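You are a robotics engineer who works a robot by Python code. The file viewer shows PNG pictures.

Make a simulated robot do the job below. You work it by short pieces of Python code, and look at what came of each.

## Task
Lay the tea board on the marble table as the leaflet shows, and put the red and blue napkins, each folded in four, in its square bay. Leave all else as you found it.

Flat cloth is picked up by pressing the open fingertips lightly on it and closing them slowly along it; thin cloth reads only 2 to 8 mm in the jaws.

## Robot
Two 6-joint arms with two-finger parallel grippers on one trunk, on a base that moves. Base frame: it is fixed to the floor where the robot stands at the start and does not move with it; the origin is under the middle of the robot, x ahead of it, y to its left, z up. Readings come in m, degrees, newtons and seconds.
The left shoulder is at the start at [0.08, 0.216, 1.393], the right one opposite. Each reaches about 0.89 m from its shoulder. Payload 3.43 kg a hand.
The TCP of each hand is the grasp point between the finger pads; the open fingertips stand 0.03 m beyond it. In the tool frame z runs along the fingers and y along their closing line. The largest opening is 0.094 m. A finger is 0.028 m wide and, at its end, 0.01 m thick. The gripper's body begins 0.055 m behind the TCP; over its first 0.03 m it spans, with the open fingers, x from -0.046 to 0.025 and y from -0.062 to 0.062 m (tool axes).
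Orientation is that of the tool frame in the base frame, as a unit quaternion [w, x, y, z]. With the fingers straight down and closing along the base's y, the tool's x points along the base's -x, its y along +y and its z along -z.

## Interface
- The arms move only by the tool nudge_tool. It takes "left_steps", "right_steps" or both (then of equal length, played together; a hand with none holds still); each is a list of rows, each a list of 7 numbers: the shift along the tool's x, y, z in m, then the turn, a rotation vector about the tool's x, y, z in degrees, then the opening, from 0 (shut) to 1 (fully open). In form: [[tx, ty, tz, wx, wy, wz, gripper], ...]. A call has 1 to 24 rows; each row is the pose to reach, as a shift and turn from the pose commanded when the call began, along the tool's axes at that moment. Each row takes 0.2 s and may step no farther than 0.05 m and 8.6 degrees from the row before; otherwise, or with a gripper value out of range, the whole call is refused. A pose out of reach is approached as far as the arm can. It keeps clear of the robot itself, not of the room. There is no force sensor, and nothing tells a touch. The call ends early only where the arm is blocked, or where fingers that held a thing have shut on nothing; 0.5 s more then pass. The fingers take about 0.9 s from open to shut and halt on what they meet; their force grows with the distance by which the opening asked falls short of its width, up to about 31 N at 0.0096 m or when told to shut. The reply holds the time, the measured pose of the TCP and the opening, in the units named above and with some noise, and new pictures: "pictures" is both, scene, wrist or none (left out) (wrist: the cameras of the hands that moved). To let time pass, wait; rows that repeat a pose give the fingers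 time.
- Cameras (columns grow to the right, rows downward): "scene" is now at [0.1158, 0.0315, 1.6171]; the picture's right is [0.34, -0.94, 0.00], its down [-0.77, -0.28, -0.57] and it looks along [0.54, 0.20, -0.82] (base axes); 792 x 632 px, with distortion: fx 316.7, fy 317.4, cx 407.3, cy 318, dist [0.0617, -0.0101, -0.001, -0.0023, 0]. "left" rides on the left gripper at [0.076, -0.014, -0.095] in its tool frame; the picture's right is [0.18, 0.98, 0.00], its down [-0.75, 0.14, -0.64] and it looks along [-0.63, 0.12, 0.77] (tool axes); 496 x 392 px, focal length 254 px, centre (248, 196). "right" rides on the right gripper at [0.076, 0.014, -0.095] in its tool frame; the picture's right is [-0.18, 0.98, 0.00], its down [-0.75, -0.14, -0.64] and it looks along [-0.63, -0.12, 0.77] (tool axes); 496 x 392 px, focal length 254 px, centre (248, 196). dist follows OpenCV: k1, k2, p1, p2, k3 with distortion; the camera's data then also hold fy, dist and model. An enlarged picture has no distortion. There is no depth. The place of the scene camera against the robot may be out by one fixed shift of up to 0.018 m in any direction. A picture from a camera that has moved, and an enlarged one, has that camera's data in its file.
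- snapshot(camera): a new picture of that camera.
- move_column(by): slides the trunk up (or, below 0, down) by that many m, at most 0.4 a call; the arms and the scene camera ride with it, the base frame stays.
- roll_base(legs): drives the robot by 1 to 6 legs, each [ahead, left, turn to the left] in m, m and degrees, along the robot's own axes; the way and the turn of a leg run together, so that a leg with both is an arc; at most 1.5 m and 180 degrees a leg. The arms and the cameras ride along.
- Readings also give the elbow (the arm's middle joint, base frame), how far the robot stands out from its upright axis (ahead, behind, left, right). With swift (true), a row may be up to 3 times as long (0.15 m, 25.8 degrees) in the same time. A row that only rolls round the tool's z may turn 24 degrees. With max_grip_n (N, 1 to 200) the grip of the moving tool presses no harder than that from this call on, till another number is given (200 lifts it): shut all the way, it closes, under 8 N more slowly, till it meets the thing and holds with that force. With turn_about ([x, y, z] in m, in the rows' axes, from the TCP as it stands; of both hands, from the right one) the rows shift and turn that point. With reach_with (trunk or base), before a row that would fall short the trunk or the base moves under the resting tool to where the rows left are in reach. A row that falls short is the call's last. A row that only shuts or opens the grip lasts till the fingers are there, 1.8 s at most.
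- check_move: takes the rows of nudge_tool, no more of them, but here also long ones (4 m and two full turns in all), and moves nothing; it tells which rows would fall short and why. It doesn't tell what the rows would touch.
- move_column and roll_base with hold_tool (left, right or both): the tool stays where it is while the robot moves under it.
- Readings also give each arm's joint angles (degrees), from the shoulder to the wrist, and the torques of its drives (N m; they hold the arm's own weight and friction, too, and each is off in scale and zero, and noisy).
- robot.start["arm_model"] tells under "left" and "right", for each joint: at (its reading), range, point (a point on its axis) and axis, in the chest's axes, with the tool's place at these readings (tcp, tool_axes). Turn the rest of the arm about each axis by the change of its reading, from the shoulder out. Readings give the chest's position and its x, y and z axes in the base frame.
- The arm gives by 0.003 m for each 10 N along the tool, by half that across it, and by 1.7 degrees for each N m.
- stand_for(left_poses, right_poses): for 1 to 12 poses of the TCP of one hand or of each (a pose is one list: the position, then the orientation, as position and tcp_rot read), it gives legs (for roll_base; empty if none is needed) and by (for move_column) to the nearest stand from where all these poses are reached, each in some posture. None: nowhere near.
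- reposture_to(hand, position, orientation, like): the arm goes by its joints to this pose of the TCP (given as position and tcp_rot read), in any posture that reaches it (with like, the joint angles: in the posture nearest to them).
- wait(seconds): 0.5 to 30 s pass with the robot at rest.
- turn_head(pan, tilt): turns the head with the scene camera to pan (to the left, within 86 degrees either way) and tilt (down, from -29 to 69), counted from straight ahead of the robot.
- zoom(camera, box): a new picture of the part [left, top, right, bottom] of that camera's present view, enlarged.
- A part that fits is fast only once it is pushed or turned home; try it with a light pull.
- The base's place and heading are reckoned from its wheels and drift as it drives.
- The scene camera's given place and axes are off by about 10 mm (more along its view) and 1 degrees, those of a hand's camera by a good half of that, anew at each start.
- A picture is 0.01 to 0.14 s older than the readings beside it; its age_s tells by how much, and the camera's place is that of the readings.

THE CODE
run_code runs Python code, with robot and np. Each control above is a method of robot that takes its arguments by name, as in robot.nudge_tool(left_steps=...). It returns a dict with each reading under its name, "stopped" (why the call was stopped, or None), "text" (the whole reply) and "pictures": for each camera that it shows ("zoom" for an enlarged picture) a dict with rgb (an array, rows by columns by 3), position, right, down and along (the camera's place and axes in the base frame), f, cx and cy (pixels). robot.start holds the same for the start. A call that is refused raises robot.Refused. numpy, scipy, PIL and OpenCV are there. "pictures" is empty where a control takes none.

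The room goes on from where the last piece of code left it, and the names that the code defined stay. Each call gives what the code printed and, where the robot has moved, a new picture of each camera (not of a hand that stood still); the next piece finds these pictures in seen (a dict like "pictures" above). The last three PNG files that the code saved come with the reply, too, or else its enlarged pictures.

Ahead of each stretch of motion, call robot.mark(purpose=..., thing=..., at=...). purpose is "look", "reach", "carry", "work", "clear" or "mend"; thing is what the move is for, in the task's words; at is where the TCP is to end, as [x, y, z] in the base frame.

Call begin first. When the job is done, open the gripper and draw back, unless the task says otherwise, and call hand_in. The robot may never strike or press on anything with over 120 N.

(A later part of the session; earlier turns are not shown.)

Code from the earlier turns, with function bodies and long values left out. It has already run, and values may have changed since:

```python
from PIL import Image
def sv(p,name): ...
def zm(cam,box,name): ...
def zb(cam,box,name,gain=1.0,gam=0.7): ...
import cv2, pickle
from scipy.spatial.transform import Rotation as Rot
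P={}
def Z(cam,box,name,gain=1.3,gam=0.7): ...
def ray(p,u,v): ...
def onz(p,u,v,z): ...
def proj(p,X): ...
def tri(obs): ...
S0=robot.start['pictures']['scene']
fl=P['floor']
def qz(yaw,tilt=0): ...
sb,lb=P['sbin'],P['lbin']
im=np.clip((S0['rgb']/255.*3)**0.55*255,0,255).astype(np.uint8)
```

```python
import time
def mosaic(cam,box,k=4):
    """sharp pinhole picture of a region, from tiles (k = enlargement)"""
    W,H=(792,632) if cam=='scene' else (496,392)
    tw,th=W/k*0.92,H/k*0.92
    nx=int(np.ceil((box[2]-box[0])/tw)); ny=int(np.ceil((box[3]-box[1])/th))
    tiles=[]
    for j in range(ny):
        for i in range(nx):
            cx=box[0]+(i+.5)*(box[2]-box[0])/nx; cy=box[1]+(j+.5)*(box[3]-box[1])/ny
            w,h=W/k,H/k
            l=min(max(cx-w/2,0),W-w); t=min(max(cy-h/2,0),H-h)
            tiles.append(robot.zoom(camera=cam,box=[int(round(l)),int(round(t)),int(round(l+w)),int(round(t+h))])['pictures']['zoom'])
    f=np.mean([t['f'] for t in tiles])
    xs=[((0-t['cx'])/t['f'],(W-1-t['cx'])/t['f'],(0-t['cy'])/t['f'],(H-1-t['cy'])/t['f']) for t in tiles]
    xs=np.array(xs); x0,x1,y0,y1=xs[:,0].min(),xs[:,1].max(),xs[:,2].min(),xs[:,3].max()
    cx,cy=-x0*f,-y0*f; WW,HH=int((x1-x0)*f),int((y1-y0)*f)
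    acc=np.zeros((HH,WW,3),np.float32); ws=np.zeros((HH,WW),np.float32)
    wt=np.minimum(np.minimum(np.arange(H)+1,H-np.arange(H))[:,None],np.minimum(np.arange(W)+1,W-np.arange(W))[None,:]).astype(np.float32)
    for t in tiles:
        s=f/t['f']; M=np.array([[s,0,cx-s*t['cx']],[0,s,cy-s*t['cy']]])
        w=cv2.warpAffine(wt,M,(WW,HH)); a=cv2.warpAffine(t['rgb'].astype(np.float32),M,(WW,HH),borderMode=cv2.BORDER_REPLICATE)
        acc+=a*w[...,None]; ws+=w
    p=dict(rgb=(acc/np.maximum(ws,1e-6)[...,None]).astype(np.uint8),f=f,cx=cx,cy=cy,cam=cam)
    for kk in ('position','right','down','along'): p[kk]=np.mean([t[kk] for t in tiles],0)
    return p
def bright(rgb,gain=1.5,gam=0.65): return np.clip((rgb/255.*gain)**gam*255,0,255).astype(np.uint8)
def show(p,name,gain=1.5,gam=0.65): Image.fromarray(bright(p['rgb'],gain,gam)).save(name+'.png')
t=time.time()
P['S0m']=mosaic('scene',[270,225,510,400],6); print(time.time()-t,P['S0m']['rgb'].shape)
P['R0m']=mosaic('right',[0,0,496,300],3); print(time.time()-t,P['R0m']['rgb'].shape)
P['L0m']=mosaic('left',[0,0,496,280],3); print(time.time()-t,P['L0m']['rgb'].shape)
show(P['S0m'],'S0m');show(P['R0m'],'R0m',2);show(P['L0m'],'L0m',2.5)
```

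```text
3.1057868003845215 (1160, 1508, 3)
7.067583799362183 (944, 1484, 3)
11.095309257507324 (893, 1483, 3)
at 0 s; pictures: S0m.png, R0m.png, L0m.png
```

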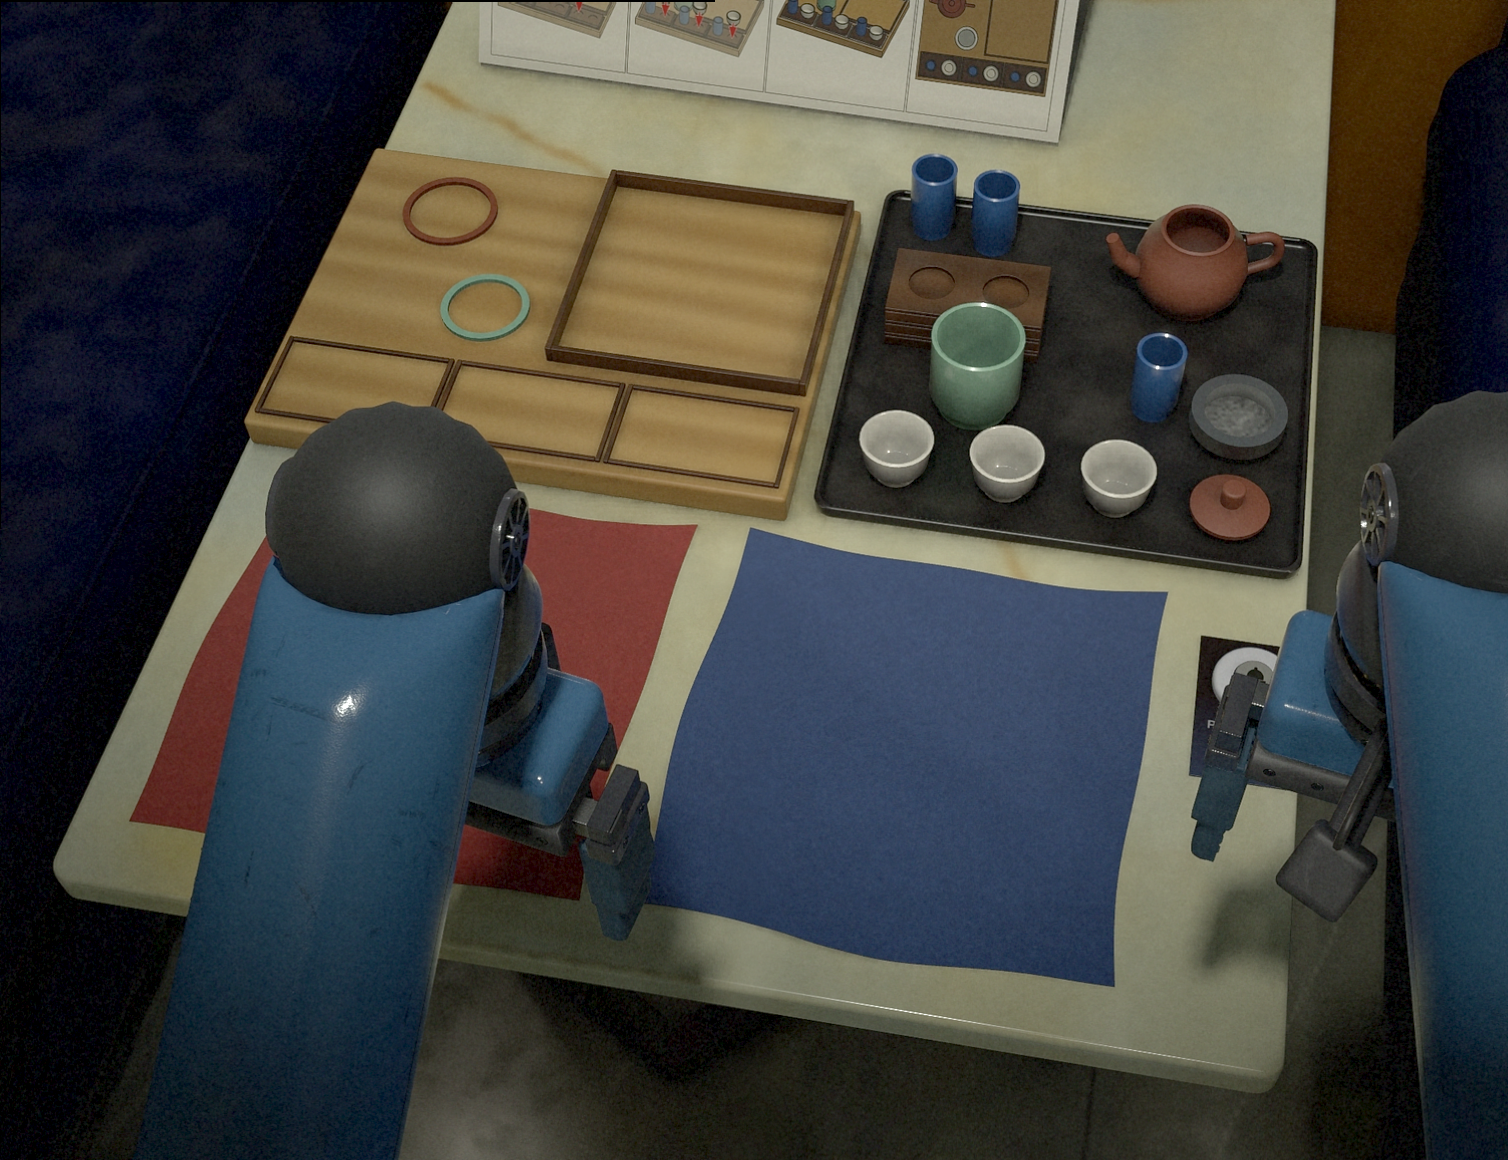

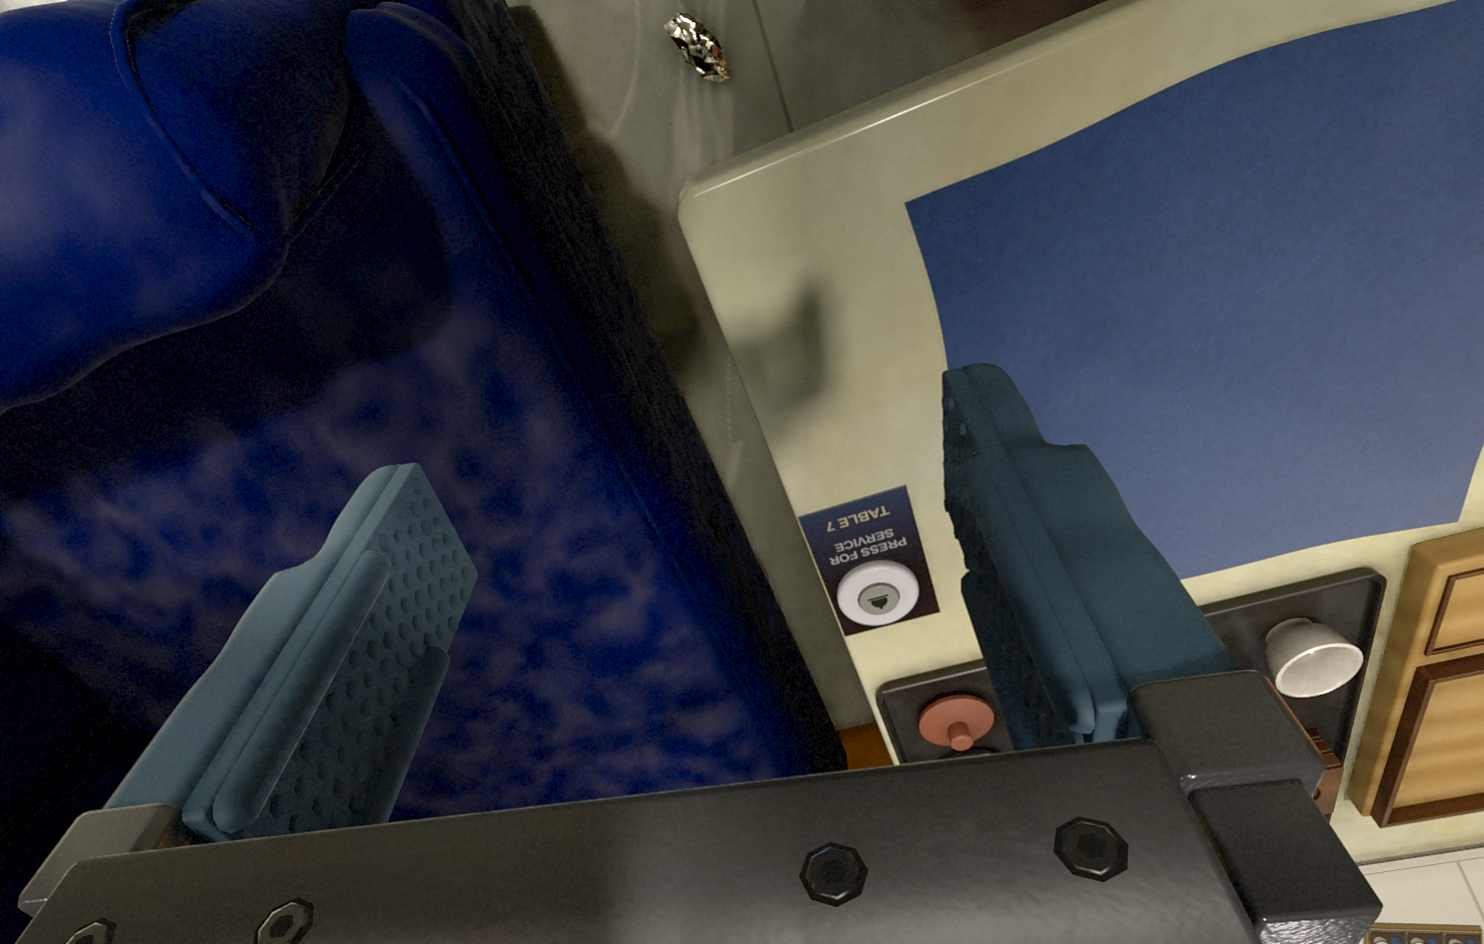

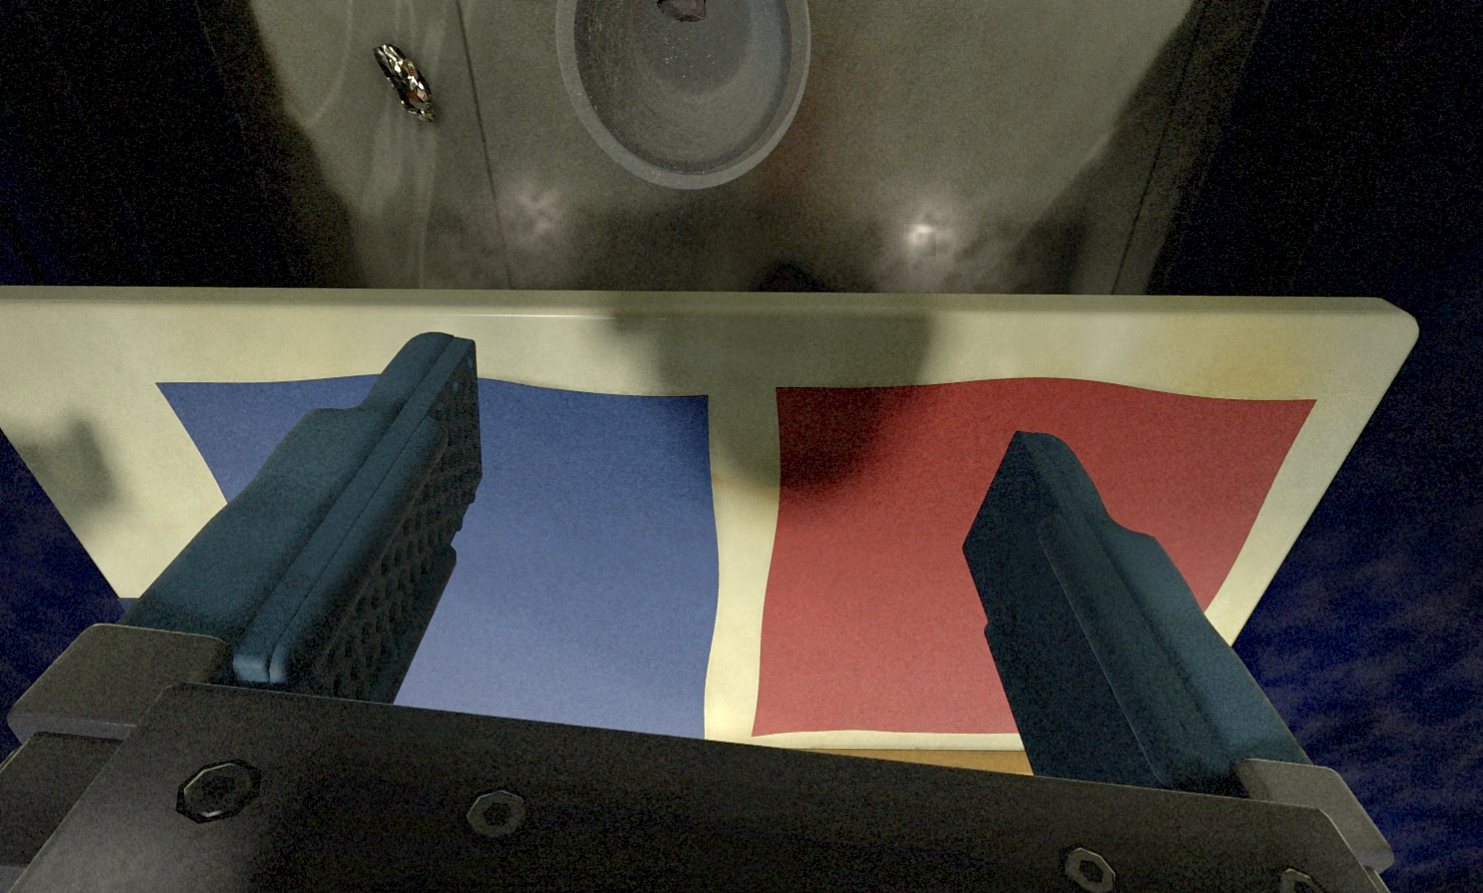

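```python
from scipy.optimize import least_squares
def camR(p):
    M=np.array([p['right'],p['down'],p['along']]).T
    U,_,Vt=np.linalg.svd(M); return U@Vt
def q2R(q): return Rot.from_quat([q[1],q[2],q[3],q[0]]).as_matrix()
def R2q(R):
    q=Rot.from_matrix(R).as_quat(); return [float(q[3]),float(q[0]),float(q[1]),float(q[2])]
st=robot.start
def toolT(r,h): return np.array(r[h+'_position']),q2R(r[h+'_tcp_rot'])
for h,pn,pts in (('right','R0m',[(415,463),(477,572),(945,372),(946,500)]),('left','L0m',[(475,341),(482,475),(1017,432),(963,547)])):
    t,R=toolT(st,h); p=P[pn]
    print(h,R.T@(p['position']-t),(R.T@camR(p)).T.round(4).tolist(),p['f'])
    for u,v in pts:
        o,d=ray(p,u,v); o=R.T@(o-t); d=R.T@d
        print('  ',o+d*(0.03-o[2])/d[2])
def crops(items,name,r=20,k=6,gain=1.8,cols=6):
    ims=[]
    for it in items:
        pn,u,v=it[:3]; p=P[pn]
        M=np.array([[k,0,-(u*k)+r*k],[0,k,-(v*k)+r*k]],float)
        a=cv2.warpAffine(bright(p['rgb'],gain),M,(2*r*k,2*r*k),flags=cv2.INTER_CUBIC)
        c=r*k
        for s in (-1,1):
            cv2.line(a,(c+s*8,c),(c+s*25,c),(0,255,0),1); cv2.line(a,(c,c+s*8),(c,c+s*25),(0,255,0),1)
        a[c,c]=(255,0,255)
        cv2.putText(a,f"{it[3] if len(it)>3 else ''} {pn}",(3,14),0,0.45,(255,255,0),1); ims.append(a)
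    while len(ims)%cols: ims.append(np.zeros_like(ims[0]))
    Image.fromarray(np.vstack([np.hstack(ims[i:i+cols]) for i in range(0,len(ims),cols)])).save(name+'.png')
OBS=[('S0m',1114.5,986,'blueNR'),('R0m',905,203,'blueNR'),('L0m',156,383,'blueNR'),
('S0m',751,528,'blueFL'),('R0m',1459,522,'blueFL'),('S0m',579,899,'redNR'),('L0m',776,387,'redNR'),
('S0m',129,821,'redNL'),('L0m',1317,400,'redNL'),('S0m',698,525,'redFR'),('L0m',752,736,'redFR'),
('S0m',1201,636,'cardFL'),('R0m',940,612,'cardFL'),('S0m',1189,775,'cardNL'),('R0m',906,486,'cardNL'),
('S0m',1234,487,'knob'),('R0m',961,741,'knob'),('S0m',897,440,'cup1'),('R0m',1320,670,'cup1'),
('S0m',781,486,'slot3NR'),('R0m',1448,577,'slot3NR'),('S0m',799,407,'slot3FR'),('R0m',1425,655,'slot3FR'),
('R0m',800,516,'cardNR'),('L0m',120,598,'cardNR'),('S0m',512,538,'Lcap'),('S0m',1378,516,'Rcap'),('S0m',620,938,'Ltip'),('S0m',1207,858,'Rtip')]
crops(OBS,'c1')
```

```text
right [ 0.0761  0.0141 -0.0938] [[-0.182, 0.9833, -0.0002], [-0.7543, -0.1398, -0.6415], [-0.6308, -0.1166, 0.7671]] 762.2333333333335
   [ 0.015  -0.0593  0.03  ]
   [-0.0116 -0.0584  0.03  ]
   [0.0152 0.0381 0.03  ]
   [-0.0113  0.0379  0.03  ]
left [ 0.0771 -0.0139 -0.0959] [[0.1855, 0.9826, 0.0008], [-0.7538, 0.1429, -0.6414], [-0.6304, 0.1184, 0.7672]] 761.6666666666666
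   [ 0.0186 -0.0491  0.03  ]
   [-0.0082 -0.0487  0.03  ]
   [0.0196 0.0484 0.03  ]
   [-0.0074  0.0483  0.03  ]
at 0 s; pictures: c1.png
```

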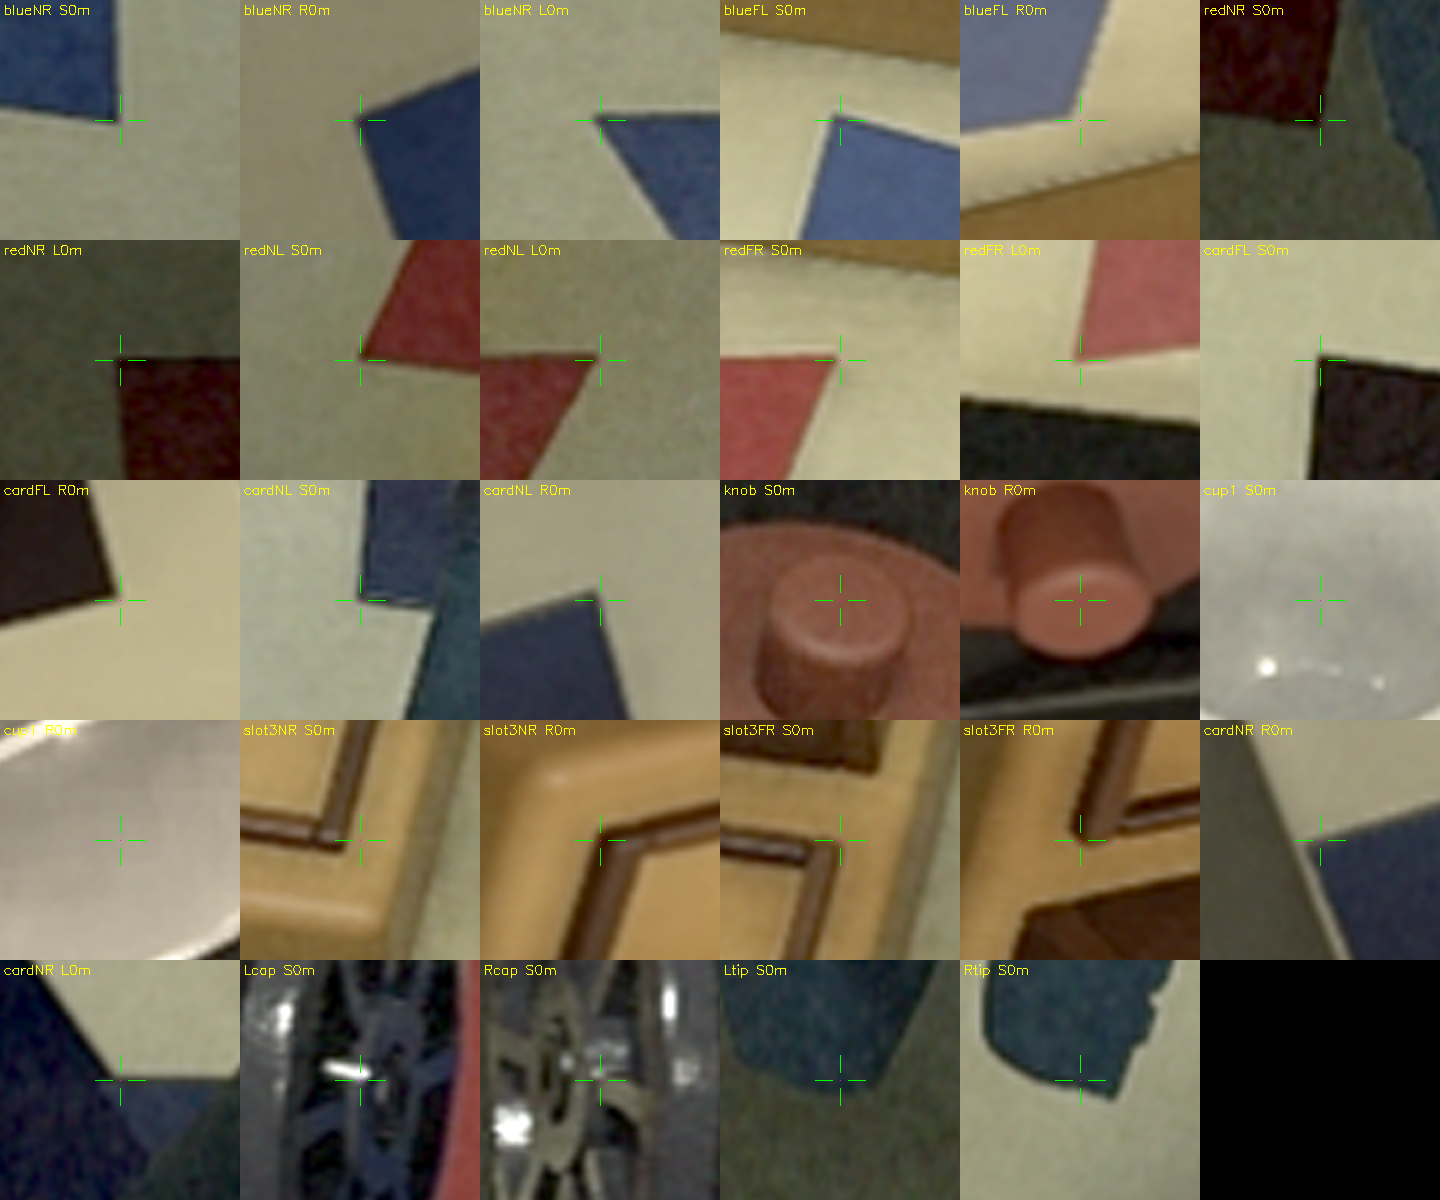

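```python
a=np.array([robot.snapshot(camera='right')['pictures']['right']['position'] for i in range(5)]); print(a.std(0),a.mean(0))
rr=[robot.snapshot(camera='right') for i in range(5)]
print(rr[0].keys()); 
MOUNT={}
for h,s in (('left',-1),('right',1)):
    Rm=np.array([[-0.182*s,0.9833,0],[-0.7543,-0.1398*s,-0.6415],[-0.6308,-0.1166*s,0.7671]]).T
    U,_,Vt=np.linalg.svd(Rm); MOUNT[h]=(np.array([0.076,0.014*s,-0.095]),U@Vt)
print(st['text'])
FOB=[('R0m',415,463,'tip++-'),('R0m',477,572,'tip-'),('R0m',945,372,'t'),('R0m',946,500,'t'),
('L0m',475,341,'t'),('L0m',482,475,'t'),('L0m',1017,432,'t'),('L0m',963,547,'t'),
('R0m',1091,848,'s'),('R0m',833,874,'s'),('R0m',284,924,'s'),('L0m',218,791,'s'),('L0m',497,814,'s'),('L0m',1089,869,'s'),
('R0m',449,655,'ridge'),('R0m',962,578,'ridge'),('L0m',456,551,'ridge'),('L0m',985,629,'ridge')]
crops(FOB,'c1',r=30,k=4,gain=3)
```

```text
[0. 0. 0.] [ 0.4529 -0.0341  1.0304]
dict_keys(['stopped', 'text', 'taken', 'pictures'])
clock: 0.0
left_position: [0.4194, 0.2713, 0.9282]
left_tcp_rot: [0.003, 0.0, 1.0, 0.001]
left_width: 0.094
left_joint angles: [9.3, 0.5, 0.0, 115.0, 0.0, -115.1, -9.3]
left_joint torques: [1.02, 8.26, 0.62, 8.08, 0.05, 0.11, 0.06]
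left_elbow: [0.119, 0.222, 1.031]
right_position: [0.529, -0.0482, 0.9366]
right_tcp_rot: [0.0, 0.0, 1.0, 0.0]
right_width: 0.094
right_joint angles: [-20.4, 21.6, 0.0, 88.2, 0.0, -109.8, 20.4]
right_joint torques: [-0.14, 16.36, -0.31, 6.59, 0.05, -0.1, 0.08]
right_elbow: [0.237, -0.157, 1.069]
trunk travel left (down, up): [-0.724, 0.116]
robot x, y, heading: [0.0024, -0.0046, 0.2]
stands out: [0.58, 0.33, 0.33, 0.3]
chest position: [0.0003, 0.0001, 1.3925]
chest axes: [[1.0, 0.0, -0.0002], [0.0, 1.0, 0.0], [0.0002, 0.0, 1.0]]
head pan, tilt: [20.2, 55.0]
at 0 s; pictures: c1.png
```

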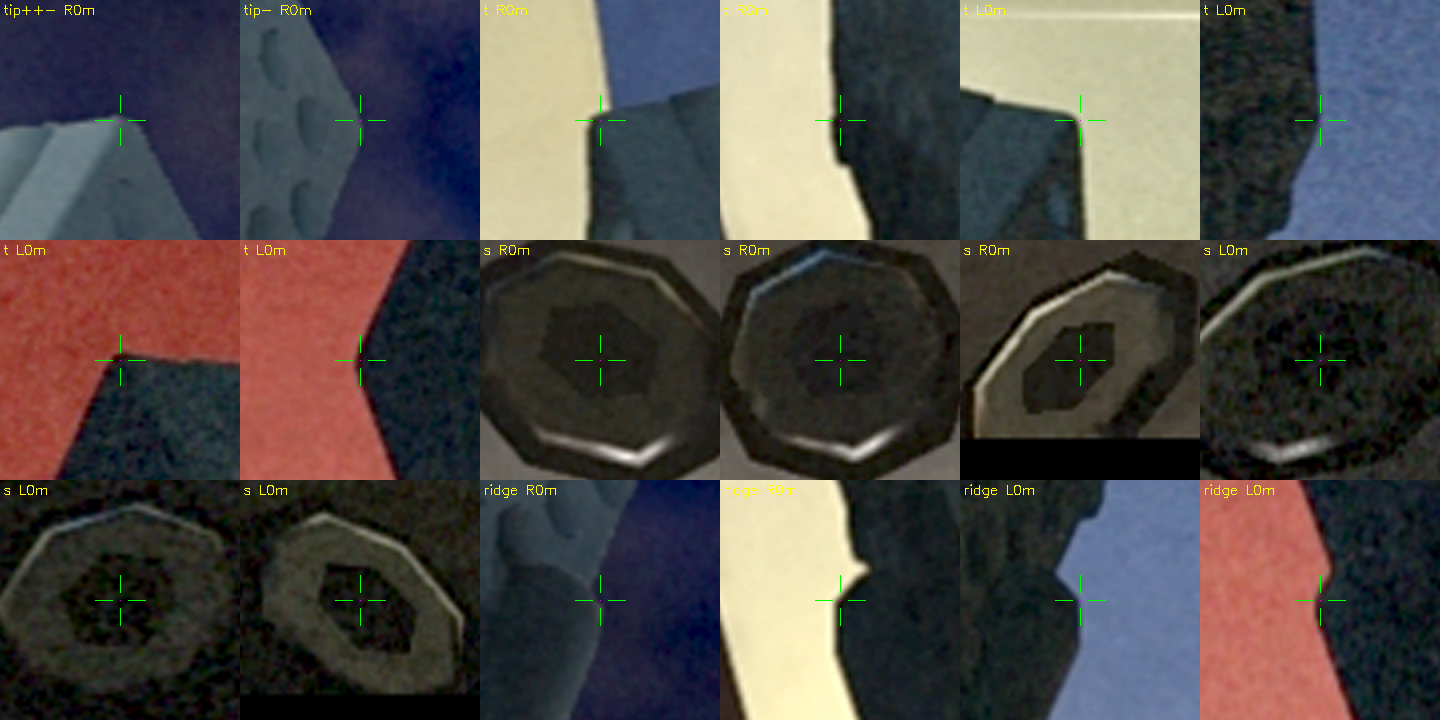

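```python
D=np.pi/180
for k in ('S0m','R0m','L0m'): P[k]['stand']=0; P[k]['head']=0.
OBS=[('S0m',1114.3,986.3,'blueNR'),('R0m',904.3,202.6,'blueNR'),('L0m',155,382.5,'blueNR'),
('S0m',750.2,527.2,'blueFL'),('R0m',1457.6,521.6,'blueFL'),('S0m',579,899.7,'redNR'),('L0m',775.6,386.5,'redNR'),
('S0m',129,820.8,'redNL'),('L0m',1316.6,399,'redNL'),('S0m',697.6,524.3,'redFR'),('L0m',751.2,736.3,'redFR'),
('S0m',1200.7,635,'cardFL'),('R0m',939.7,611.5,'cardFL'),('S0m',1188.8,775.3,'cardNL'),('R0m',905.3,484.5,'cardNL'),
('S0m',1234,488,'knob'),('R0m',961.6,742.5,'knob'),
('S0m',778,487.3,'slot3NR'),('R0m',1448,576.5,'slot3NR'),('S0m',798.8,407,'slot3FR'),('R0m',1424.5,655,'slot3FR'),
('S0m',1167,592,'blueFR'),('L0m',708,395,'blueNL')]
PLANE={'blueNR':0.001,'blueFL':0.001,'redNR':0.001,'redNL':0.001,'redFR':0.001,'blueFR':0.001,'blueNL':0.001,'cardFL':0.0005,'cardNL':0.0005}
# tool points: (view,u,v,kind,sx,sy,opening)
TOB=[('R0m',416.5,462,'tip',1,-1,.094),('R0m',477.5,572,'tip',-1,-1,.094),('R0m',942.5,371,'tip',1,1,.094),('R0m',944.5,503,'tip',-1,1,.094),
('L0m',474.5,340,'tip',1,-1,.094),('L0m',482,475,'tip',-1,-1,.094),('L0m',1015.5,430,'tip',1,1,.094),('L0m',961.5,547,'tip',-1,1,.094),
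('R0m',1091,846,'s2',1,1,0),('R0m',833,872,'s1',1,1,0),('R0m',281,926,'s1',1,-1,0),('L0m',218,789,'s2',1,-1,0),('L0m',495.5,815,'s1',1,-1,0),('L0m',1090.5,870.5,'s1',1,1,0)]
def armpts(r):
    # wrist centre, wrist axis from readings
    out={}
    for h in ('left','right'):
        t,R=toolT(r,h); out[h]=(t-0.205*R[:,2],t,R)
    return out
def tool_of(p):
    mt,mR=MOUNT[p['cam']]; R=camR(p)@mR.T; return p['position']-R@mt,R
# scene sightings of the robot: (view,u,v,hand view,point in tool frame,sigma px)
ROB=[('S0m',1213,861,'R0m',[0.013,0.0475,0.03],3),('S0m',626,939,'L0m',[0.013,-0.055,0.029],6)]
CAPS=[('S0m',516,540,'L0m',np.array([0.1618,-0.9868,0])),('S0m',1371,514,'R0m',-np.array([0.3494,-0.937,0]))]
class Par:
    def __init__(s): s.n={};s.x=[];s.mu=[];s.sg=[]
    def add(s,name,mu,sg,x0=None):
        mu=np.atleast_1d(np.array(mu,float)); sg=np.ones_like(mu)*sg
        s.n[name]=slice(len(s.x),len(s.x)+len(mu)); s.x+=list(mu if x0 is None else np.atleast_1d(x0)); s.mu+=list(mu); s.sg+=list(sg)
def Rz(a): return np.array([[np.cos(a),-np.sin(a),0],[np.sin(a),np.cos(a),0],[0,0,1]])
def rv(v): return cv2.Rodrigues(np.array(v,float))[0]
def standT(g,k):
    s=g('stand%d'%k); c=np.array([0.7,0.35,0]); R=Rz(s[2]); return R,c-R@c+np.array([s[0],s[1],0])
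def vpose(g,pn,p=None):
    p=p or P[pn]; R=camR(p); t=np.array(p['position'],float); c=p['cam']
    t=t+R@g(c+'_t')
    if c=='scene': t=t+Rz(p['head']*D)@g('shift')
    R=R@rv(g(c+'_r'))
    e=g('v_'+pn)
    if e is not None: t=t+e[:3]; R=rv(e[3:])@R
    Rs,ts=standT(g,p['stand']); return Rs@t+ts,Rs@R
def pix(p,t,R,X,fs=0):
    c=(X-t)@R; f=p['f']*(1+fs); return np.array([c[0]/c[2]*f+p['cx'],c[1]/c[2]*f+p['cy']])
SOL={}
def solve(ref=0,verbose=True,extra=None):
    pr=Par(); x0=lambda n:SOL.get(n)
    pr.add('shift',[0,0,0],0.009,x0('shift')); pr.add('scene_t',[0,0,0],[.006,.006,.010],x0('scene_t')); pr.add('scene_r',[0,0,0],0.8*D,x0('scene_r'))
    for h in ('left','right'): pr.add(h+'_t',[0,0,0],[.004,.004,.006],x0(h+'_t')); pr.add(h+'_r',[0,0,0],0.5*D,x0(h+'_r'))
    for c in ('scene','left','right'): pr.add(c+'_f',0,0.004,x0(c+'_f'))
    pr.add('tip',[0.013,0.0,0.03],[.002,.001,.0005]); pr.add('s1',[0.022,0.02,-0.065],0.01); pr.add('s2',[0.022,0.04,-0.065],0.01); pr.add('cap',0.05,0.02)
    pr.add('zt',0.72,0.1,x0('zt'))
    vs=sorted({o[0] for o in OBS})
    for k in sorted({P[v]['stand'] for v in vs}): pr.add('stand%d'%k,[0,0,0],1e-5 if k==ref else [.03,.03,3*D])
    for v in vs: pr.add('v_'+v,[0]*6,[.0005]*3+[0.08*D]*3)
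    for n in sorted({o[3] for o in OBS}):
        o=[o for o in OBS if o[3]==n][0]
        pr.add('p_'+n,onz(P[o[0]],o[1],o[2],0.73),1.0,x0('p_'+n))
    mu,sg=np.array(pr.mu),np.array(pr.sg)
    def res(x,det=False):
        g=lambda n:x[pr.n[n]] if n in pr.n else None
        V={v:vpose(g,v) for v in vs}; r=[];lab=[]
        for o in OBS:
            pn,u,v,n=o[:4]; r.append((pix(P[pn],*V[pn],g('p_'+n),g(P[pn]['cam']+'_f')[0])-(u,v))/(o[4] if len(o)>4 else 1.)); lab.append((pn,n))
        for pn,u,v,k,sx,sy,op in TOB:
            c=P[pn]['cam']; mt,mR=MOUNT[c]; X=g(k)*[sx,sy,1]+np.array([0,sy*op/2,0])
            r.append((pix(P[pn],mt+mR@g(c+'_t'),mR@rv(g(c+'_r')),X,g(c+'_f')[0])-(u,v))/(2.*P[pn]['f']/762)); lab.append((pn,k))
        for pn,u,v,hv,X,s in ROB:
            t,R=tool_of(P[hv]); Rs,ts=standT(g,P[pn]['stand']); r.append((pix(P[pn],*V[pn],Rs@(t+R@np.array(X))+ts,g('scene_f')[0])-(u,v))/s); lab.append((pn,'rob'))
        for pn,u,v,hv,ax in CAPS:
            t,R=tool_of(P[hv]); Rs,ts=standT(g,P[pn]['stand']); r.append((pix(P[pn],*V[pn],Rs@(t-0.205*R[:,2]+ax*g('cap')[0])+ts,g('scene_f')[0])-(u,v))/6); lab.append((pn,'cap'))
        if det: return list(zip(lab,r))
        pl=[(g('p_'+n)[2]-g('zt')[0]-dz)/0.0005 for n,dz in PLANE.items() if 'p_'+n in pr.n]
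        return np.concatenate(r+[pl,(x-mu)/sg]+([extra(g)] if extra else []))
    s=least_squares(res,np.array(pr.x),x_scale=np.minimum(sg,0.01),loss='soft_l1',f_scale=2.0)
    sd=np.sqrt(np.diag(np.linalg.pinv(s.jac.T@s.jac)))
    SOL.clear(); SOL.update({n:s.x[sl] for n,sl in pr.n.items()}); SD={n:sd[sl] for n,sl in pr.n.items()}
    if verbose:
        print('cost',s.cost)
        for n in pr.n:
            if not n.startswith('v_'): print(n,SOL[n]/(D if n.endswith('_r') else 1),SD[n]/(D if n.endswith('_r') else 1))
        print([(l,r.round(1).tolist()) for l,r in res(s.x,True) if np.abs(r).max()>1.5])
solve()
```

```text
cost 10.12992791217981
shift [ 0.0035 -0.0116 -0.0051] [0.0063 0.0062 0.0068]
scene_t [0.005  0.0013 0.005 ] [0.0059 0.0052 0.0076]
scene_r [-0.1654  0.3347  0.3804] [0.2563 0.1977 0.1506]
left_t [0.0001 0.0029 0.0046] [0.0003 0.0008 0.0024]
left_r [-0.2939 -0.1368  0.4022] [0.255  0.138  0.1197]
right_t [ 0.0102 -0.0024  0.0018] [0.0005 0.0008 0.0025]
right_r [-0.5172  0.1668  0.1732] [0.2859 0.1803 0.1235]
scene_f [0.0011] [0.0038]
left_f [-0.] [0.0034]
right_f [-0.0007] [0.0034]
tip [0.0135 0.0007 0.03  ] [0.0003 0.0008 0.0005]
s1 [ 0.0243  0.0213 -0.0642] [0.0009 0.0005 0.0017]
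s2 [ 0.0234  0.0392 -0.0638] [0.0015 0.001  0.0018]
cap [0.0379] [0.0016]
zt [0.6985] [0.0035]
stand0 [-0.  0. -0.] [0. 0. 0.]
p_blueFL [0.7555 0.3073 0.6995] [0.0034 0.0016 0.0035]
p_blueFR [0.7929 0.0619 0.6995] [0.0037 0.0012 0.0035]
p_blueNL [0.5068 0.2724 0.6995] [0.002  0.001  0.0035]
p_blueNR [0.5447 0.0258 0.6996] [0.002  0.0008 0.0034]
p_cardFL [0.7702 0.0361 0.699 ] [0.0035 0.0011 0.0035]
p_cardNL [0.6779 0.0202 0.699 ] [0.0028 0.0009 0.0035]
p_knob [0.8582 0.0422 0.7274] [0.0047 0.0012 0.0044]
p_redFR [0.7467 0.3378 0.6995] [0.0034 0.0016 0.0035]
p_redNL [0.459  0.5487 0.6995] [0.002  0.0027 0.0035]
p_redNR [0.4973 0.302  0.6995] [0.002  0.0012 0.0035]
p_slot3FR [0.8359 0.3064 0.7208] [0.0042 0.0019 0.0039]
p_slot3NR [0.7741 0.296  0.7203] [0.0037 0.0018 0.0038]
[]
at 0 s; pictures: none, as the robot has not moved
```

```python
def cp(p,cam=None,stand=None,head=None):
    pn=p if isinstance(p,str) else '__'
    p=dict(P[p] if isinstance(p,str) else p)
    if cam: p['cam']=cam
    if stand is not None: p['stand']=stand
    if head is not None: p['head']=head
    p.setdefault('stand',CUR['stand']); p.setdefault('head',CUR['head'])
    g=lambda n:SOL.get(n, np.zeros(3) if n.startswith('stand') else None)
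    t,R=vpose(g,pn,p); p['position']=t; p['right'],p['down'],p['along']=R.T
    p['f']=p['f']*(1+SOL[p['cam']+'_f'][0]); return p
CUR=dict(stand=0,head=0.)
s=cp('S0m')
A=onz(s,379,149,0.718);B=onz(s,248,422,0.718); print('board left edge',np.degrees(np.arctan2(*(A-B)[[1,0]])))
A=onz(s,256,412,0.7205);B=onz(s,778,487.3,0.7205); print('slots',np.degrees(np.arctan2(*(A-B)[[1,0]]))-90,np.linalg.norm(A-B))
YAW=9.6
def T2(X): return Rz(-YAW*D)@np.array(X)
def B2(U): return Rz(YAW*D)@np.array(U)
for n,(u,v,z) in dict(tabNL=(55,862,.699),tabNR=(1284,1062,.699),tabR=(1333,10,.699),tabL=(445,5,.699),boardNL=(248,422,.718),boardFL=(379,149,.718),boardNR=(786,500,.718),
  ringR=(450,210,.721),ringG=(485,307,.721),bayFL=(611,171,.731),bayFR=(853,201,.731),bayNR=(806,386,.731),bayNL=(546,348,.731),
  potrim=(1199,231,.757),potbase=(1190,290,.705),b1rim=(934,169,.755),b1base=(932,226,.705),b2rim=(996,186,.755),b2base=(993,243,.705),b3rim=(1161,350,.755),b3base=(1153,406,.705),
  grim=(978,337,.77),gbase=(974,398,.705),w1=(897,435,.733),w2=(1007,451,.733),w3=(1118,466,.733),strain=(1239,408,.72),knob=(1234,488,.727),
  sFL=(899,249,.729),sFR=(1051,266,.729),sNL=(885,308,.729),sNR=(1043,327,.729),leafL=(480,62,.70),leafR=(1058,141,.70)).items():
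    print(n,T2(onz(s,u,v,z)).round(4))
sb,lb=cp(P['sbin'],'scene'),cp(P['lbin'],'left')
L=cp('L0m')
for z in (0.1,0.15,0.2,0.25,0.3,0.35):
    print(z,[T2(onz(sb,u,v,z))[:2].round(3).tolist() for u,v in [(400,88),(395,568),(173,330),(612,330),(390,490)]],[T2(onz(L,u,v,z))[:2].round(3).tolist() for u,v in [(690,189),(556,30),(811,40)]])
X,e=tri([(sb,425,445),(L,682,5)]);print(T2(X),e)
fl_l=cp(P['fl_l'],'scene');fl_r=cp(P['fl_r'],'scene');fl=cp(P['floor'],'scene')
for z in (0,0.1,0.3): print('sofa',z,T2(onz(fl_l,382,416,z)),T2(onz(fl_l,150,378,z)),T2(onz(fl_r,172,346,z)),T2(onz(fl_r,430,400,z)))
print('foot',T2(onz(fl,322,88,0.02)))
for z in (0.15,0.25):
    print(z,[onz(fl,u,v,z)[:2].round(3).tolist() for u,v in [(230,435),(250,375),(265,340),(290,335),(340,324),(385,327),(460,350),(520,375),(575,415),(610,470),(634,488),(625,550)]])
```

```text
board left edge 9.137068786529364
slots 9.293804079435915 0.3238082207602247
tabNL [0.5139 0.4936 0.699 ]
tabNR [ 0.5159 -0.1522  0.699 ]
tabR [ 1.3426 -0.1482  0.699 ]
tabL [1.2329 0.4995 0.699 ]
boardNL [0.8076 0.49   0.718 ]
boardFL [1.0546 0.488  0.718 ]
boardNR [0.8058 0.1568 0.718 ]
ringR [1.0031 0.4217 0.721 ]
ringG [0.9225 0.3742 0.721 ]
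bayFL [1.0474 0.3227 0.731 ]
bayFR [1.0475 0.1597 0.731 ]
bayNR [0.8842 0.1596 0.731 ]
bayNL [0.8866 0.3231 0.731 ]
potrim [ 1.0316 -0.0637  0.757 ]
potbase [ 1.0318 -0.0655  0.705 ]
b1rim [1.0605 0.1089 0.755 ]
b1base [1.0607 0.1085 0.705 ]
b2rim [1.0519 0.0673 0.755 ]
b2base [1.052  0.0663 0.705 ]
b3rim [ 0.9287 -0.0488  0.755 ]
b3base [ 0.9283 -0.0505  0.705 ]
grim [0.9059 0.0594 0.77  ]
gbase [0.9153 0.0597 0.705 ]
w1 [0.854  0.0987 0.733 ]
w2 [0.8532 0.0327 0.733 ]
w3 [ 0.8533 -0.0329  0.733 ]
strain [ 0.9225 -0.1015  0.72  ]
knob [ 0.8536 -0.1017  0.727 ]
sFL [1.0113 0.1232 0.729 ]
sFR [1.0133 0.0251 0.729 ]
sNL [0.9584 0.1234 0.729 ]
sNR [0.9597 0.0238 0.729 ]
leafL [1.1743 0.4552 0.7   ]
leafR [1.1641 0.0355 0.7   ]
0.1 [[0.608, 0.185], [0.363, 0.135], [0.457, 0.277], [0.498, 0.045], [0.399, 0.145]] [[0.598, 0.145], [0.458, 0.018], [0.463, 0.268]]
0.15 [[0.592, 0.179], [0.355, 0.13], [0.446, 0.268], [0.486, 0.043], [0.39, 0.14]] [[0.586, 0.148], [0.454, 0.028], [0.458, 0.265]]
0.2 [[0.575, 0.173], [0.347, 0.125], [0.435, 0.259], [0.473, 0.041], [0.381, 0.135]] [[0.575, 0.15], [0.45, 0.037], [0.454, 0.261]]
0.25 [[0.559, 0.166], [0.339, 0.121], [0.424, 0.249], [0.461, 0.04], [0.371, 0.13]] [[0.563, 0.153], [0.446, 0.047], [0.45, 0.257]]
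0.3 [[0.543, 0.16], [0.331, 0.116], [0.413, 0.24], [0.449, 0.038], [0.362, 0.125]] [[0.552, 0.156], [0.442, 0.057], [0.446, 0.253]]
0.35 [[0.527, 0.154], [0.323, 0.111], [0.402, 0.231], [0.436, 0.036], [0.353, 0.12]] [[0.54, 0.159], [0.438, 0.067], [0.442, 0.249]]
[0.4403 0.1382 0.02  ] [0.001, 0.001]
sofa 0 [ 0.3804  0.7557 -0.    ] [0.3697 1.1685 0.    ] [ 0.3774 -0.3567  0.    ] [ 0.3705 -0.8608  0.    ]
sofa 0.1 [0.3644 0.7084 0.1   ] [0.3544 1.0955 0.1   ] [ 0.3616 -0.3348  0.1   ] [ 0.3551 -0.8075  0.1   ]
sofa 0.3 [0.3325 0.6137 0.3   ] [0.3238 0.9495 0.3   ] [ 0.33  -0.291  0.3  ] [ 0.3244 -0.701   0.3   ]
foot [0.6906 0.3139 0.02  ]
0.15 [[0.026, 0.298], [0.108, 0.305], [0.16, 0.304], [0.18, 0.268], [0.223, 0.197], [0.244, 0.125], [0.254, -0.002], [0.254, -0.104], [0.231, -0.2], [0.181, -0.266], [0.171, -0.304], [0.096, -0.305]]
0.25 [[0.033, 0.278], [0.109, 0.285], [0.158, 0.284], [0.177, 0.251], [0.216, 0.185], [0.236, 0.118], [0.245, -0.001], [0.245, -0.096], [0.224, -0.185], [0.177, -0.246], [0.168, -0.282], [0.098, -0.283]]
at 0 s; pictures: none, as the robot has not moved
```

```python
YAW=9.5
def topview(p,u0,u1,v0,v1,z,res=0.0005):
    us=np.arange(u1,u0,-res); vs=np.arange(v1,v0,-res)
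    U,V=np.meshgrid(us,vs,indexing='ij'); X=np.c_[U.ravel(),V.ravel(),np.full(U.size,z)]@Rz(YAW*D).T
    px=proj(p,X).astype(np.float32); behind=((X-p['position'])@p['along'])<0.01; px[behind]=-1
    return cv2.remap(p['rgb'],px[:,0].reshape(U.shape),px[:,1].reshape(U.shape),cv2.INTER_LINEAR)
def gridded(im,u0,u1,v0,v1,res,step=0.05):
    im=im.copy()
    for u in np.arange(np.ceil(u0/step)*step,u1,step):
        y=int(round((u1-u)/res)); cv2.line(im,(0,y),(12,y),(255,255,0),1); cv2.putText(im,'%.2f'%u,(14,y+4),0,0.4,(255,255,0),1)
        for v in np.arange(np.ceil(v0/step)*step,v1,step):
            x=int(round((v1-v)/res)); cv2.drawMarker(im,(x,y),(255,255,0),cv2.MARKER_CROSS,5,1)
    for v in np.arange(np.ceil(v0/step)*step,v1,step):
        x=int(round((v1-v)/res)); cv2.putText(im,'%.2f'%v,(x-14,12),0,0.4,(255,255,0),1)
    return im
def top(p,name,u0,u1,v0,v1,z,res=0.0005,gain=1.6,step=0.05):
    im=gridded(bright(topview(p,u0,u1,v0,v1,z,res),gain),u0,u1,v0,v1,res,step)
    if name: Image.fromarray(im).save(name+'.png')
    return im
top(cp('S0m'),'t1',0.5,1.12,-0.17,0.52,0.6995)
Z('right',[290,0,496,100],'e1',2.5)
AM=robot.start['arm_model']
def fk(h,q):
    m=AM[h]; R=np.eye(3); t=np.zeros(3); pts=[]
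    for i in range(7):
        a=np.array(m['axis'][i]); p=np.array(m['point'][i]); pts.append(R@p+t)
        if np.linalg.norm(a)<0.5: continue
        Ri=rv(a/np.linalg.norm(a)*(q[i]-m['at'][i])*D); t=t+R@(p-Ri@p); R=R@Ri
    return R@np.array(m['tcp'])+t,R@np.array(m['tool_axes']).T,np.array(pts)
IDX=[0,1,3,4,5,6]
def ik(h,pos,R,q0=None):
    m=AM[h]; lo,hi=np.array(m['range'])[IDX].T; lo=lo.copy(); lo[2]=12.5
    q0=np.array(m['at'] if q0 is None else q0,float)
    def full(x): q=np.zeros(7); q[IDX]=x; return q
    def r(x):
        t,Rr,_=fk(h,full(x)); return np.r_[t-pos,0.2*Rot.from_matrix(Rr@R.T).as_rotvec()]
    s=least_squares(r,np.clip(q0[IDX],lo+.01,hi-.01),bounds=(lo,hi),x_scale=50,xtol=1e-6,ftol=1e-8)
    return full(s.x),np.linalg.norm(s.fun)
def TR(yaw,tilt=0,flip=False,side=0):
    """tool rotation in table axes: fingers lean by tilt towards direction yaw, closing line across it"""
    R=Rz(yaw*D)@rv([0,-tilt*D,0])@rv([side*D,0,0])@np.diag([-1.,1,-1])
    return R@Rz(np.pi) if flip else R
def iks(h,stand,zc,U,R,q0=None):
    Rh=Rz(stand[2]*D); c=np.array([stand[0],stand[1],zc])
    q,e=ik(h,Rh.T@(np.array(U)-c),Rh.T@R,q0); pts=fk(h,q)[2]@Rh.T+c
    return q.round(0),round(e,4),pts[3].round(3)
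for zc in (1.10,1.15,1.2):
  print(zc)
  for U,t in (([0.775,-0.045,0.73],0),([0.72,-0.045,0.81],12),([0.66,-0.045,0.84],25),([0.56,-0.045,0.76],45),([0.53,-0.045,0.735],45)):
    print('  ',U,iks('right',(0.06,0.06,0),zc,U,TR(0,t)))
```

```text
1.1
   [0.775, -0.045, 0.73] (array([-10.,  57.,   0.,  39.,   0., -97.,  10.]), np.float64(0.0), array([ 0.46 , -0.1  ,  0.936]))
   [0.72, -0.045, 0.81] (array([ -12.,   42.,    0.,   84.,   -3., -114.,   10.]), np.float64(0.0), array([ 0.404, -0.101,  0.855]))
   [0.66, -0.045, 0.84] (array([ -14.,   30.,    0.,  110.,   -7., -115.,   10.]), np.float64(0.0018), array([ 0.347, -0.103,  0.805]))
   [0.56, -0.045, 0.76] (array([-22.,  -2.,   0., 130., -15., -86.,  17.]), np.float64(0.0), array([ 0.163, -0.146,  0.737]))
   [0.53, -0.045, 0.735] (array([-24.,  -8.,   0., 132., -17., -81.,  20.]), np.float64(0.0), array([ 0.125, -0.162,  0.736]))
1.15
   [0.775, -0.045, 0.73] (array([-10.,  60.,   0.,  25.,   0., -85.,  10.]), np.float64(0.0), array([ 0.466, -0.099,  0.999]))
   [0.72, -0.045, 0.81] (array([ -12.,   38.,    0.,   81.,   -3., -107.,   11.]), np.float64(0.0), array([ 0.388, -0.105,  0.888]))
   [0.66, -0.045, 0.84] (array([ -14.,   25.,    0.,  107.,   -6., -108.,   11.]), np.float64(0.0), array([ 0.322, -0.109,  0.838]))
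   [0.56, -0.045, 0.76] (array([-22.,  -6.,   0., 124., -16., -76.,  20.]), np.float64(0.0), array([ 0.14 , -0.156,  0.786]))
   [0.53, -0.045, 0.735] (array([-24., -12.,   0., 125., -18., -72.,  23.]), np.float64(0.0), array([ 0.106, -0.171,  0.788]))
1.2
   [0.775, -0.045, 0.73] (array([-10.,  62.,   0.,  13.,   0., -72.,  10.]), np.float64(0.0096), array([ 0.471, -0.098,  1.06 ]))
   [0.72, -0.045, 0.81] (array([ -12.,   35.,    0.,   76.,   -2., -100.,   11.]), np.float64(0.0), array([ 0.375, -0.107,  0.926]))
   [0.66, -0.045, 0.84] (array([ -14.,   21.,    0.,  104.,   -6., -100.,   12.]), np.float64(0.0), array([ 0.3  , -0.115,  0.876]))
   [0.56, -0.045, 0.76] (array([-22.,  -8.,   0., 117., -17., -67.,  23.]), np.float64(0.0), array([ 0.125, -0.162,  0.836]))
   [0.53, -0.045, 0.735] (array([-24., -13.,   0., 117., -19., -63.,  27.]), np.float64(0.0), array([ 0.096, -0.175,  0.839]))
at 0 s; pictures: t1.png, e1.png
```

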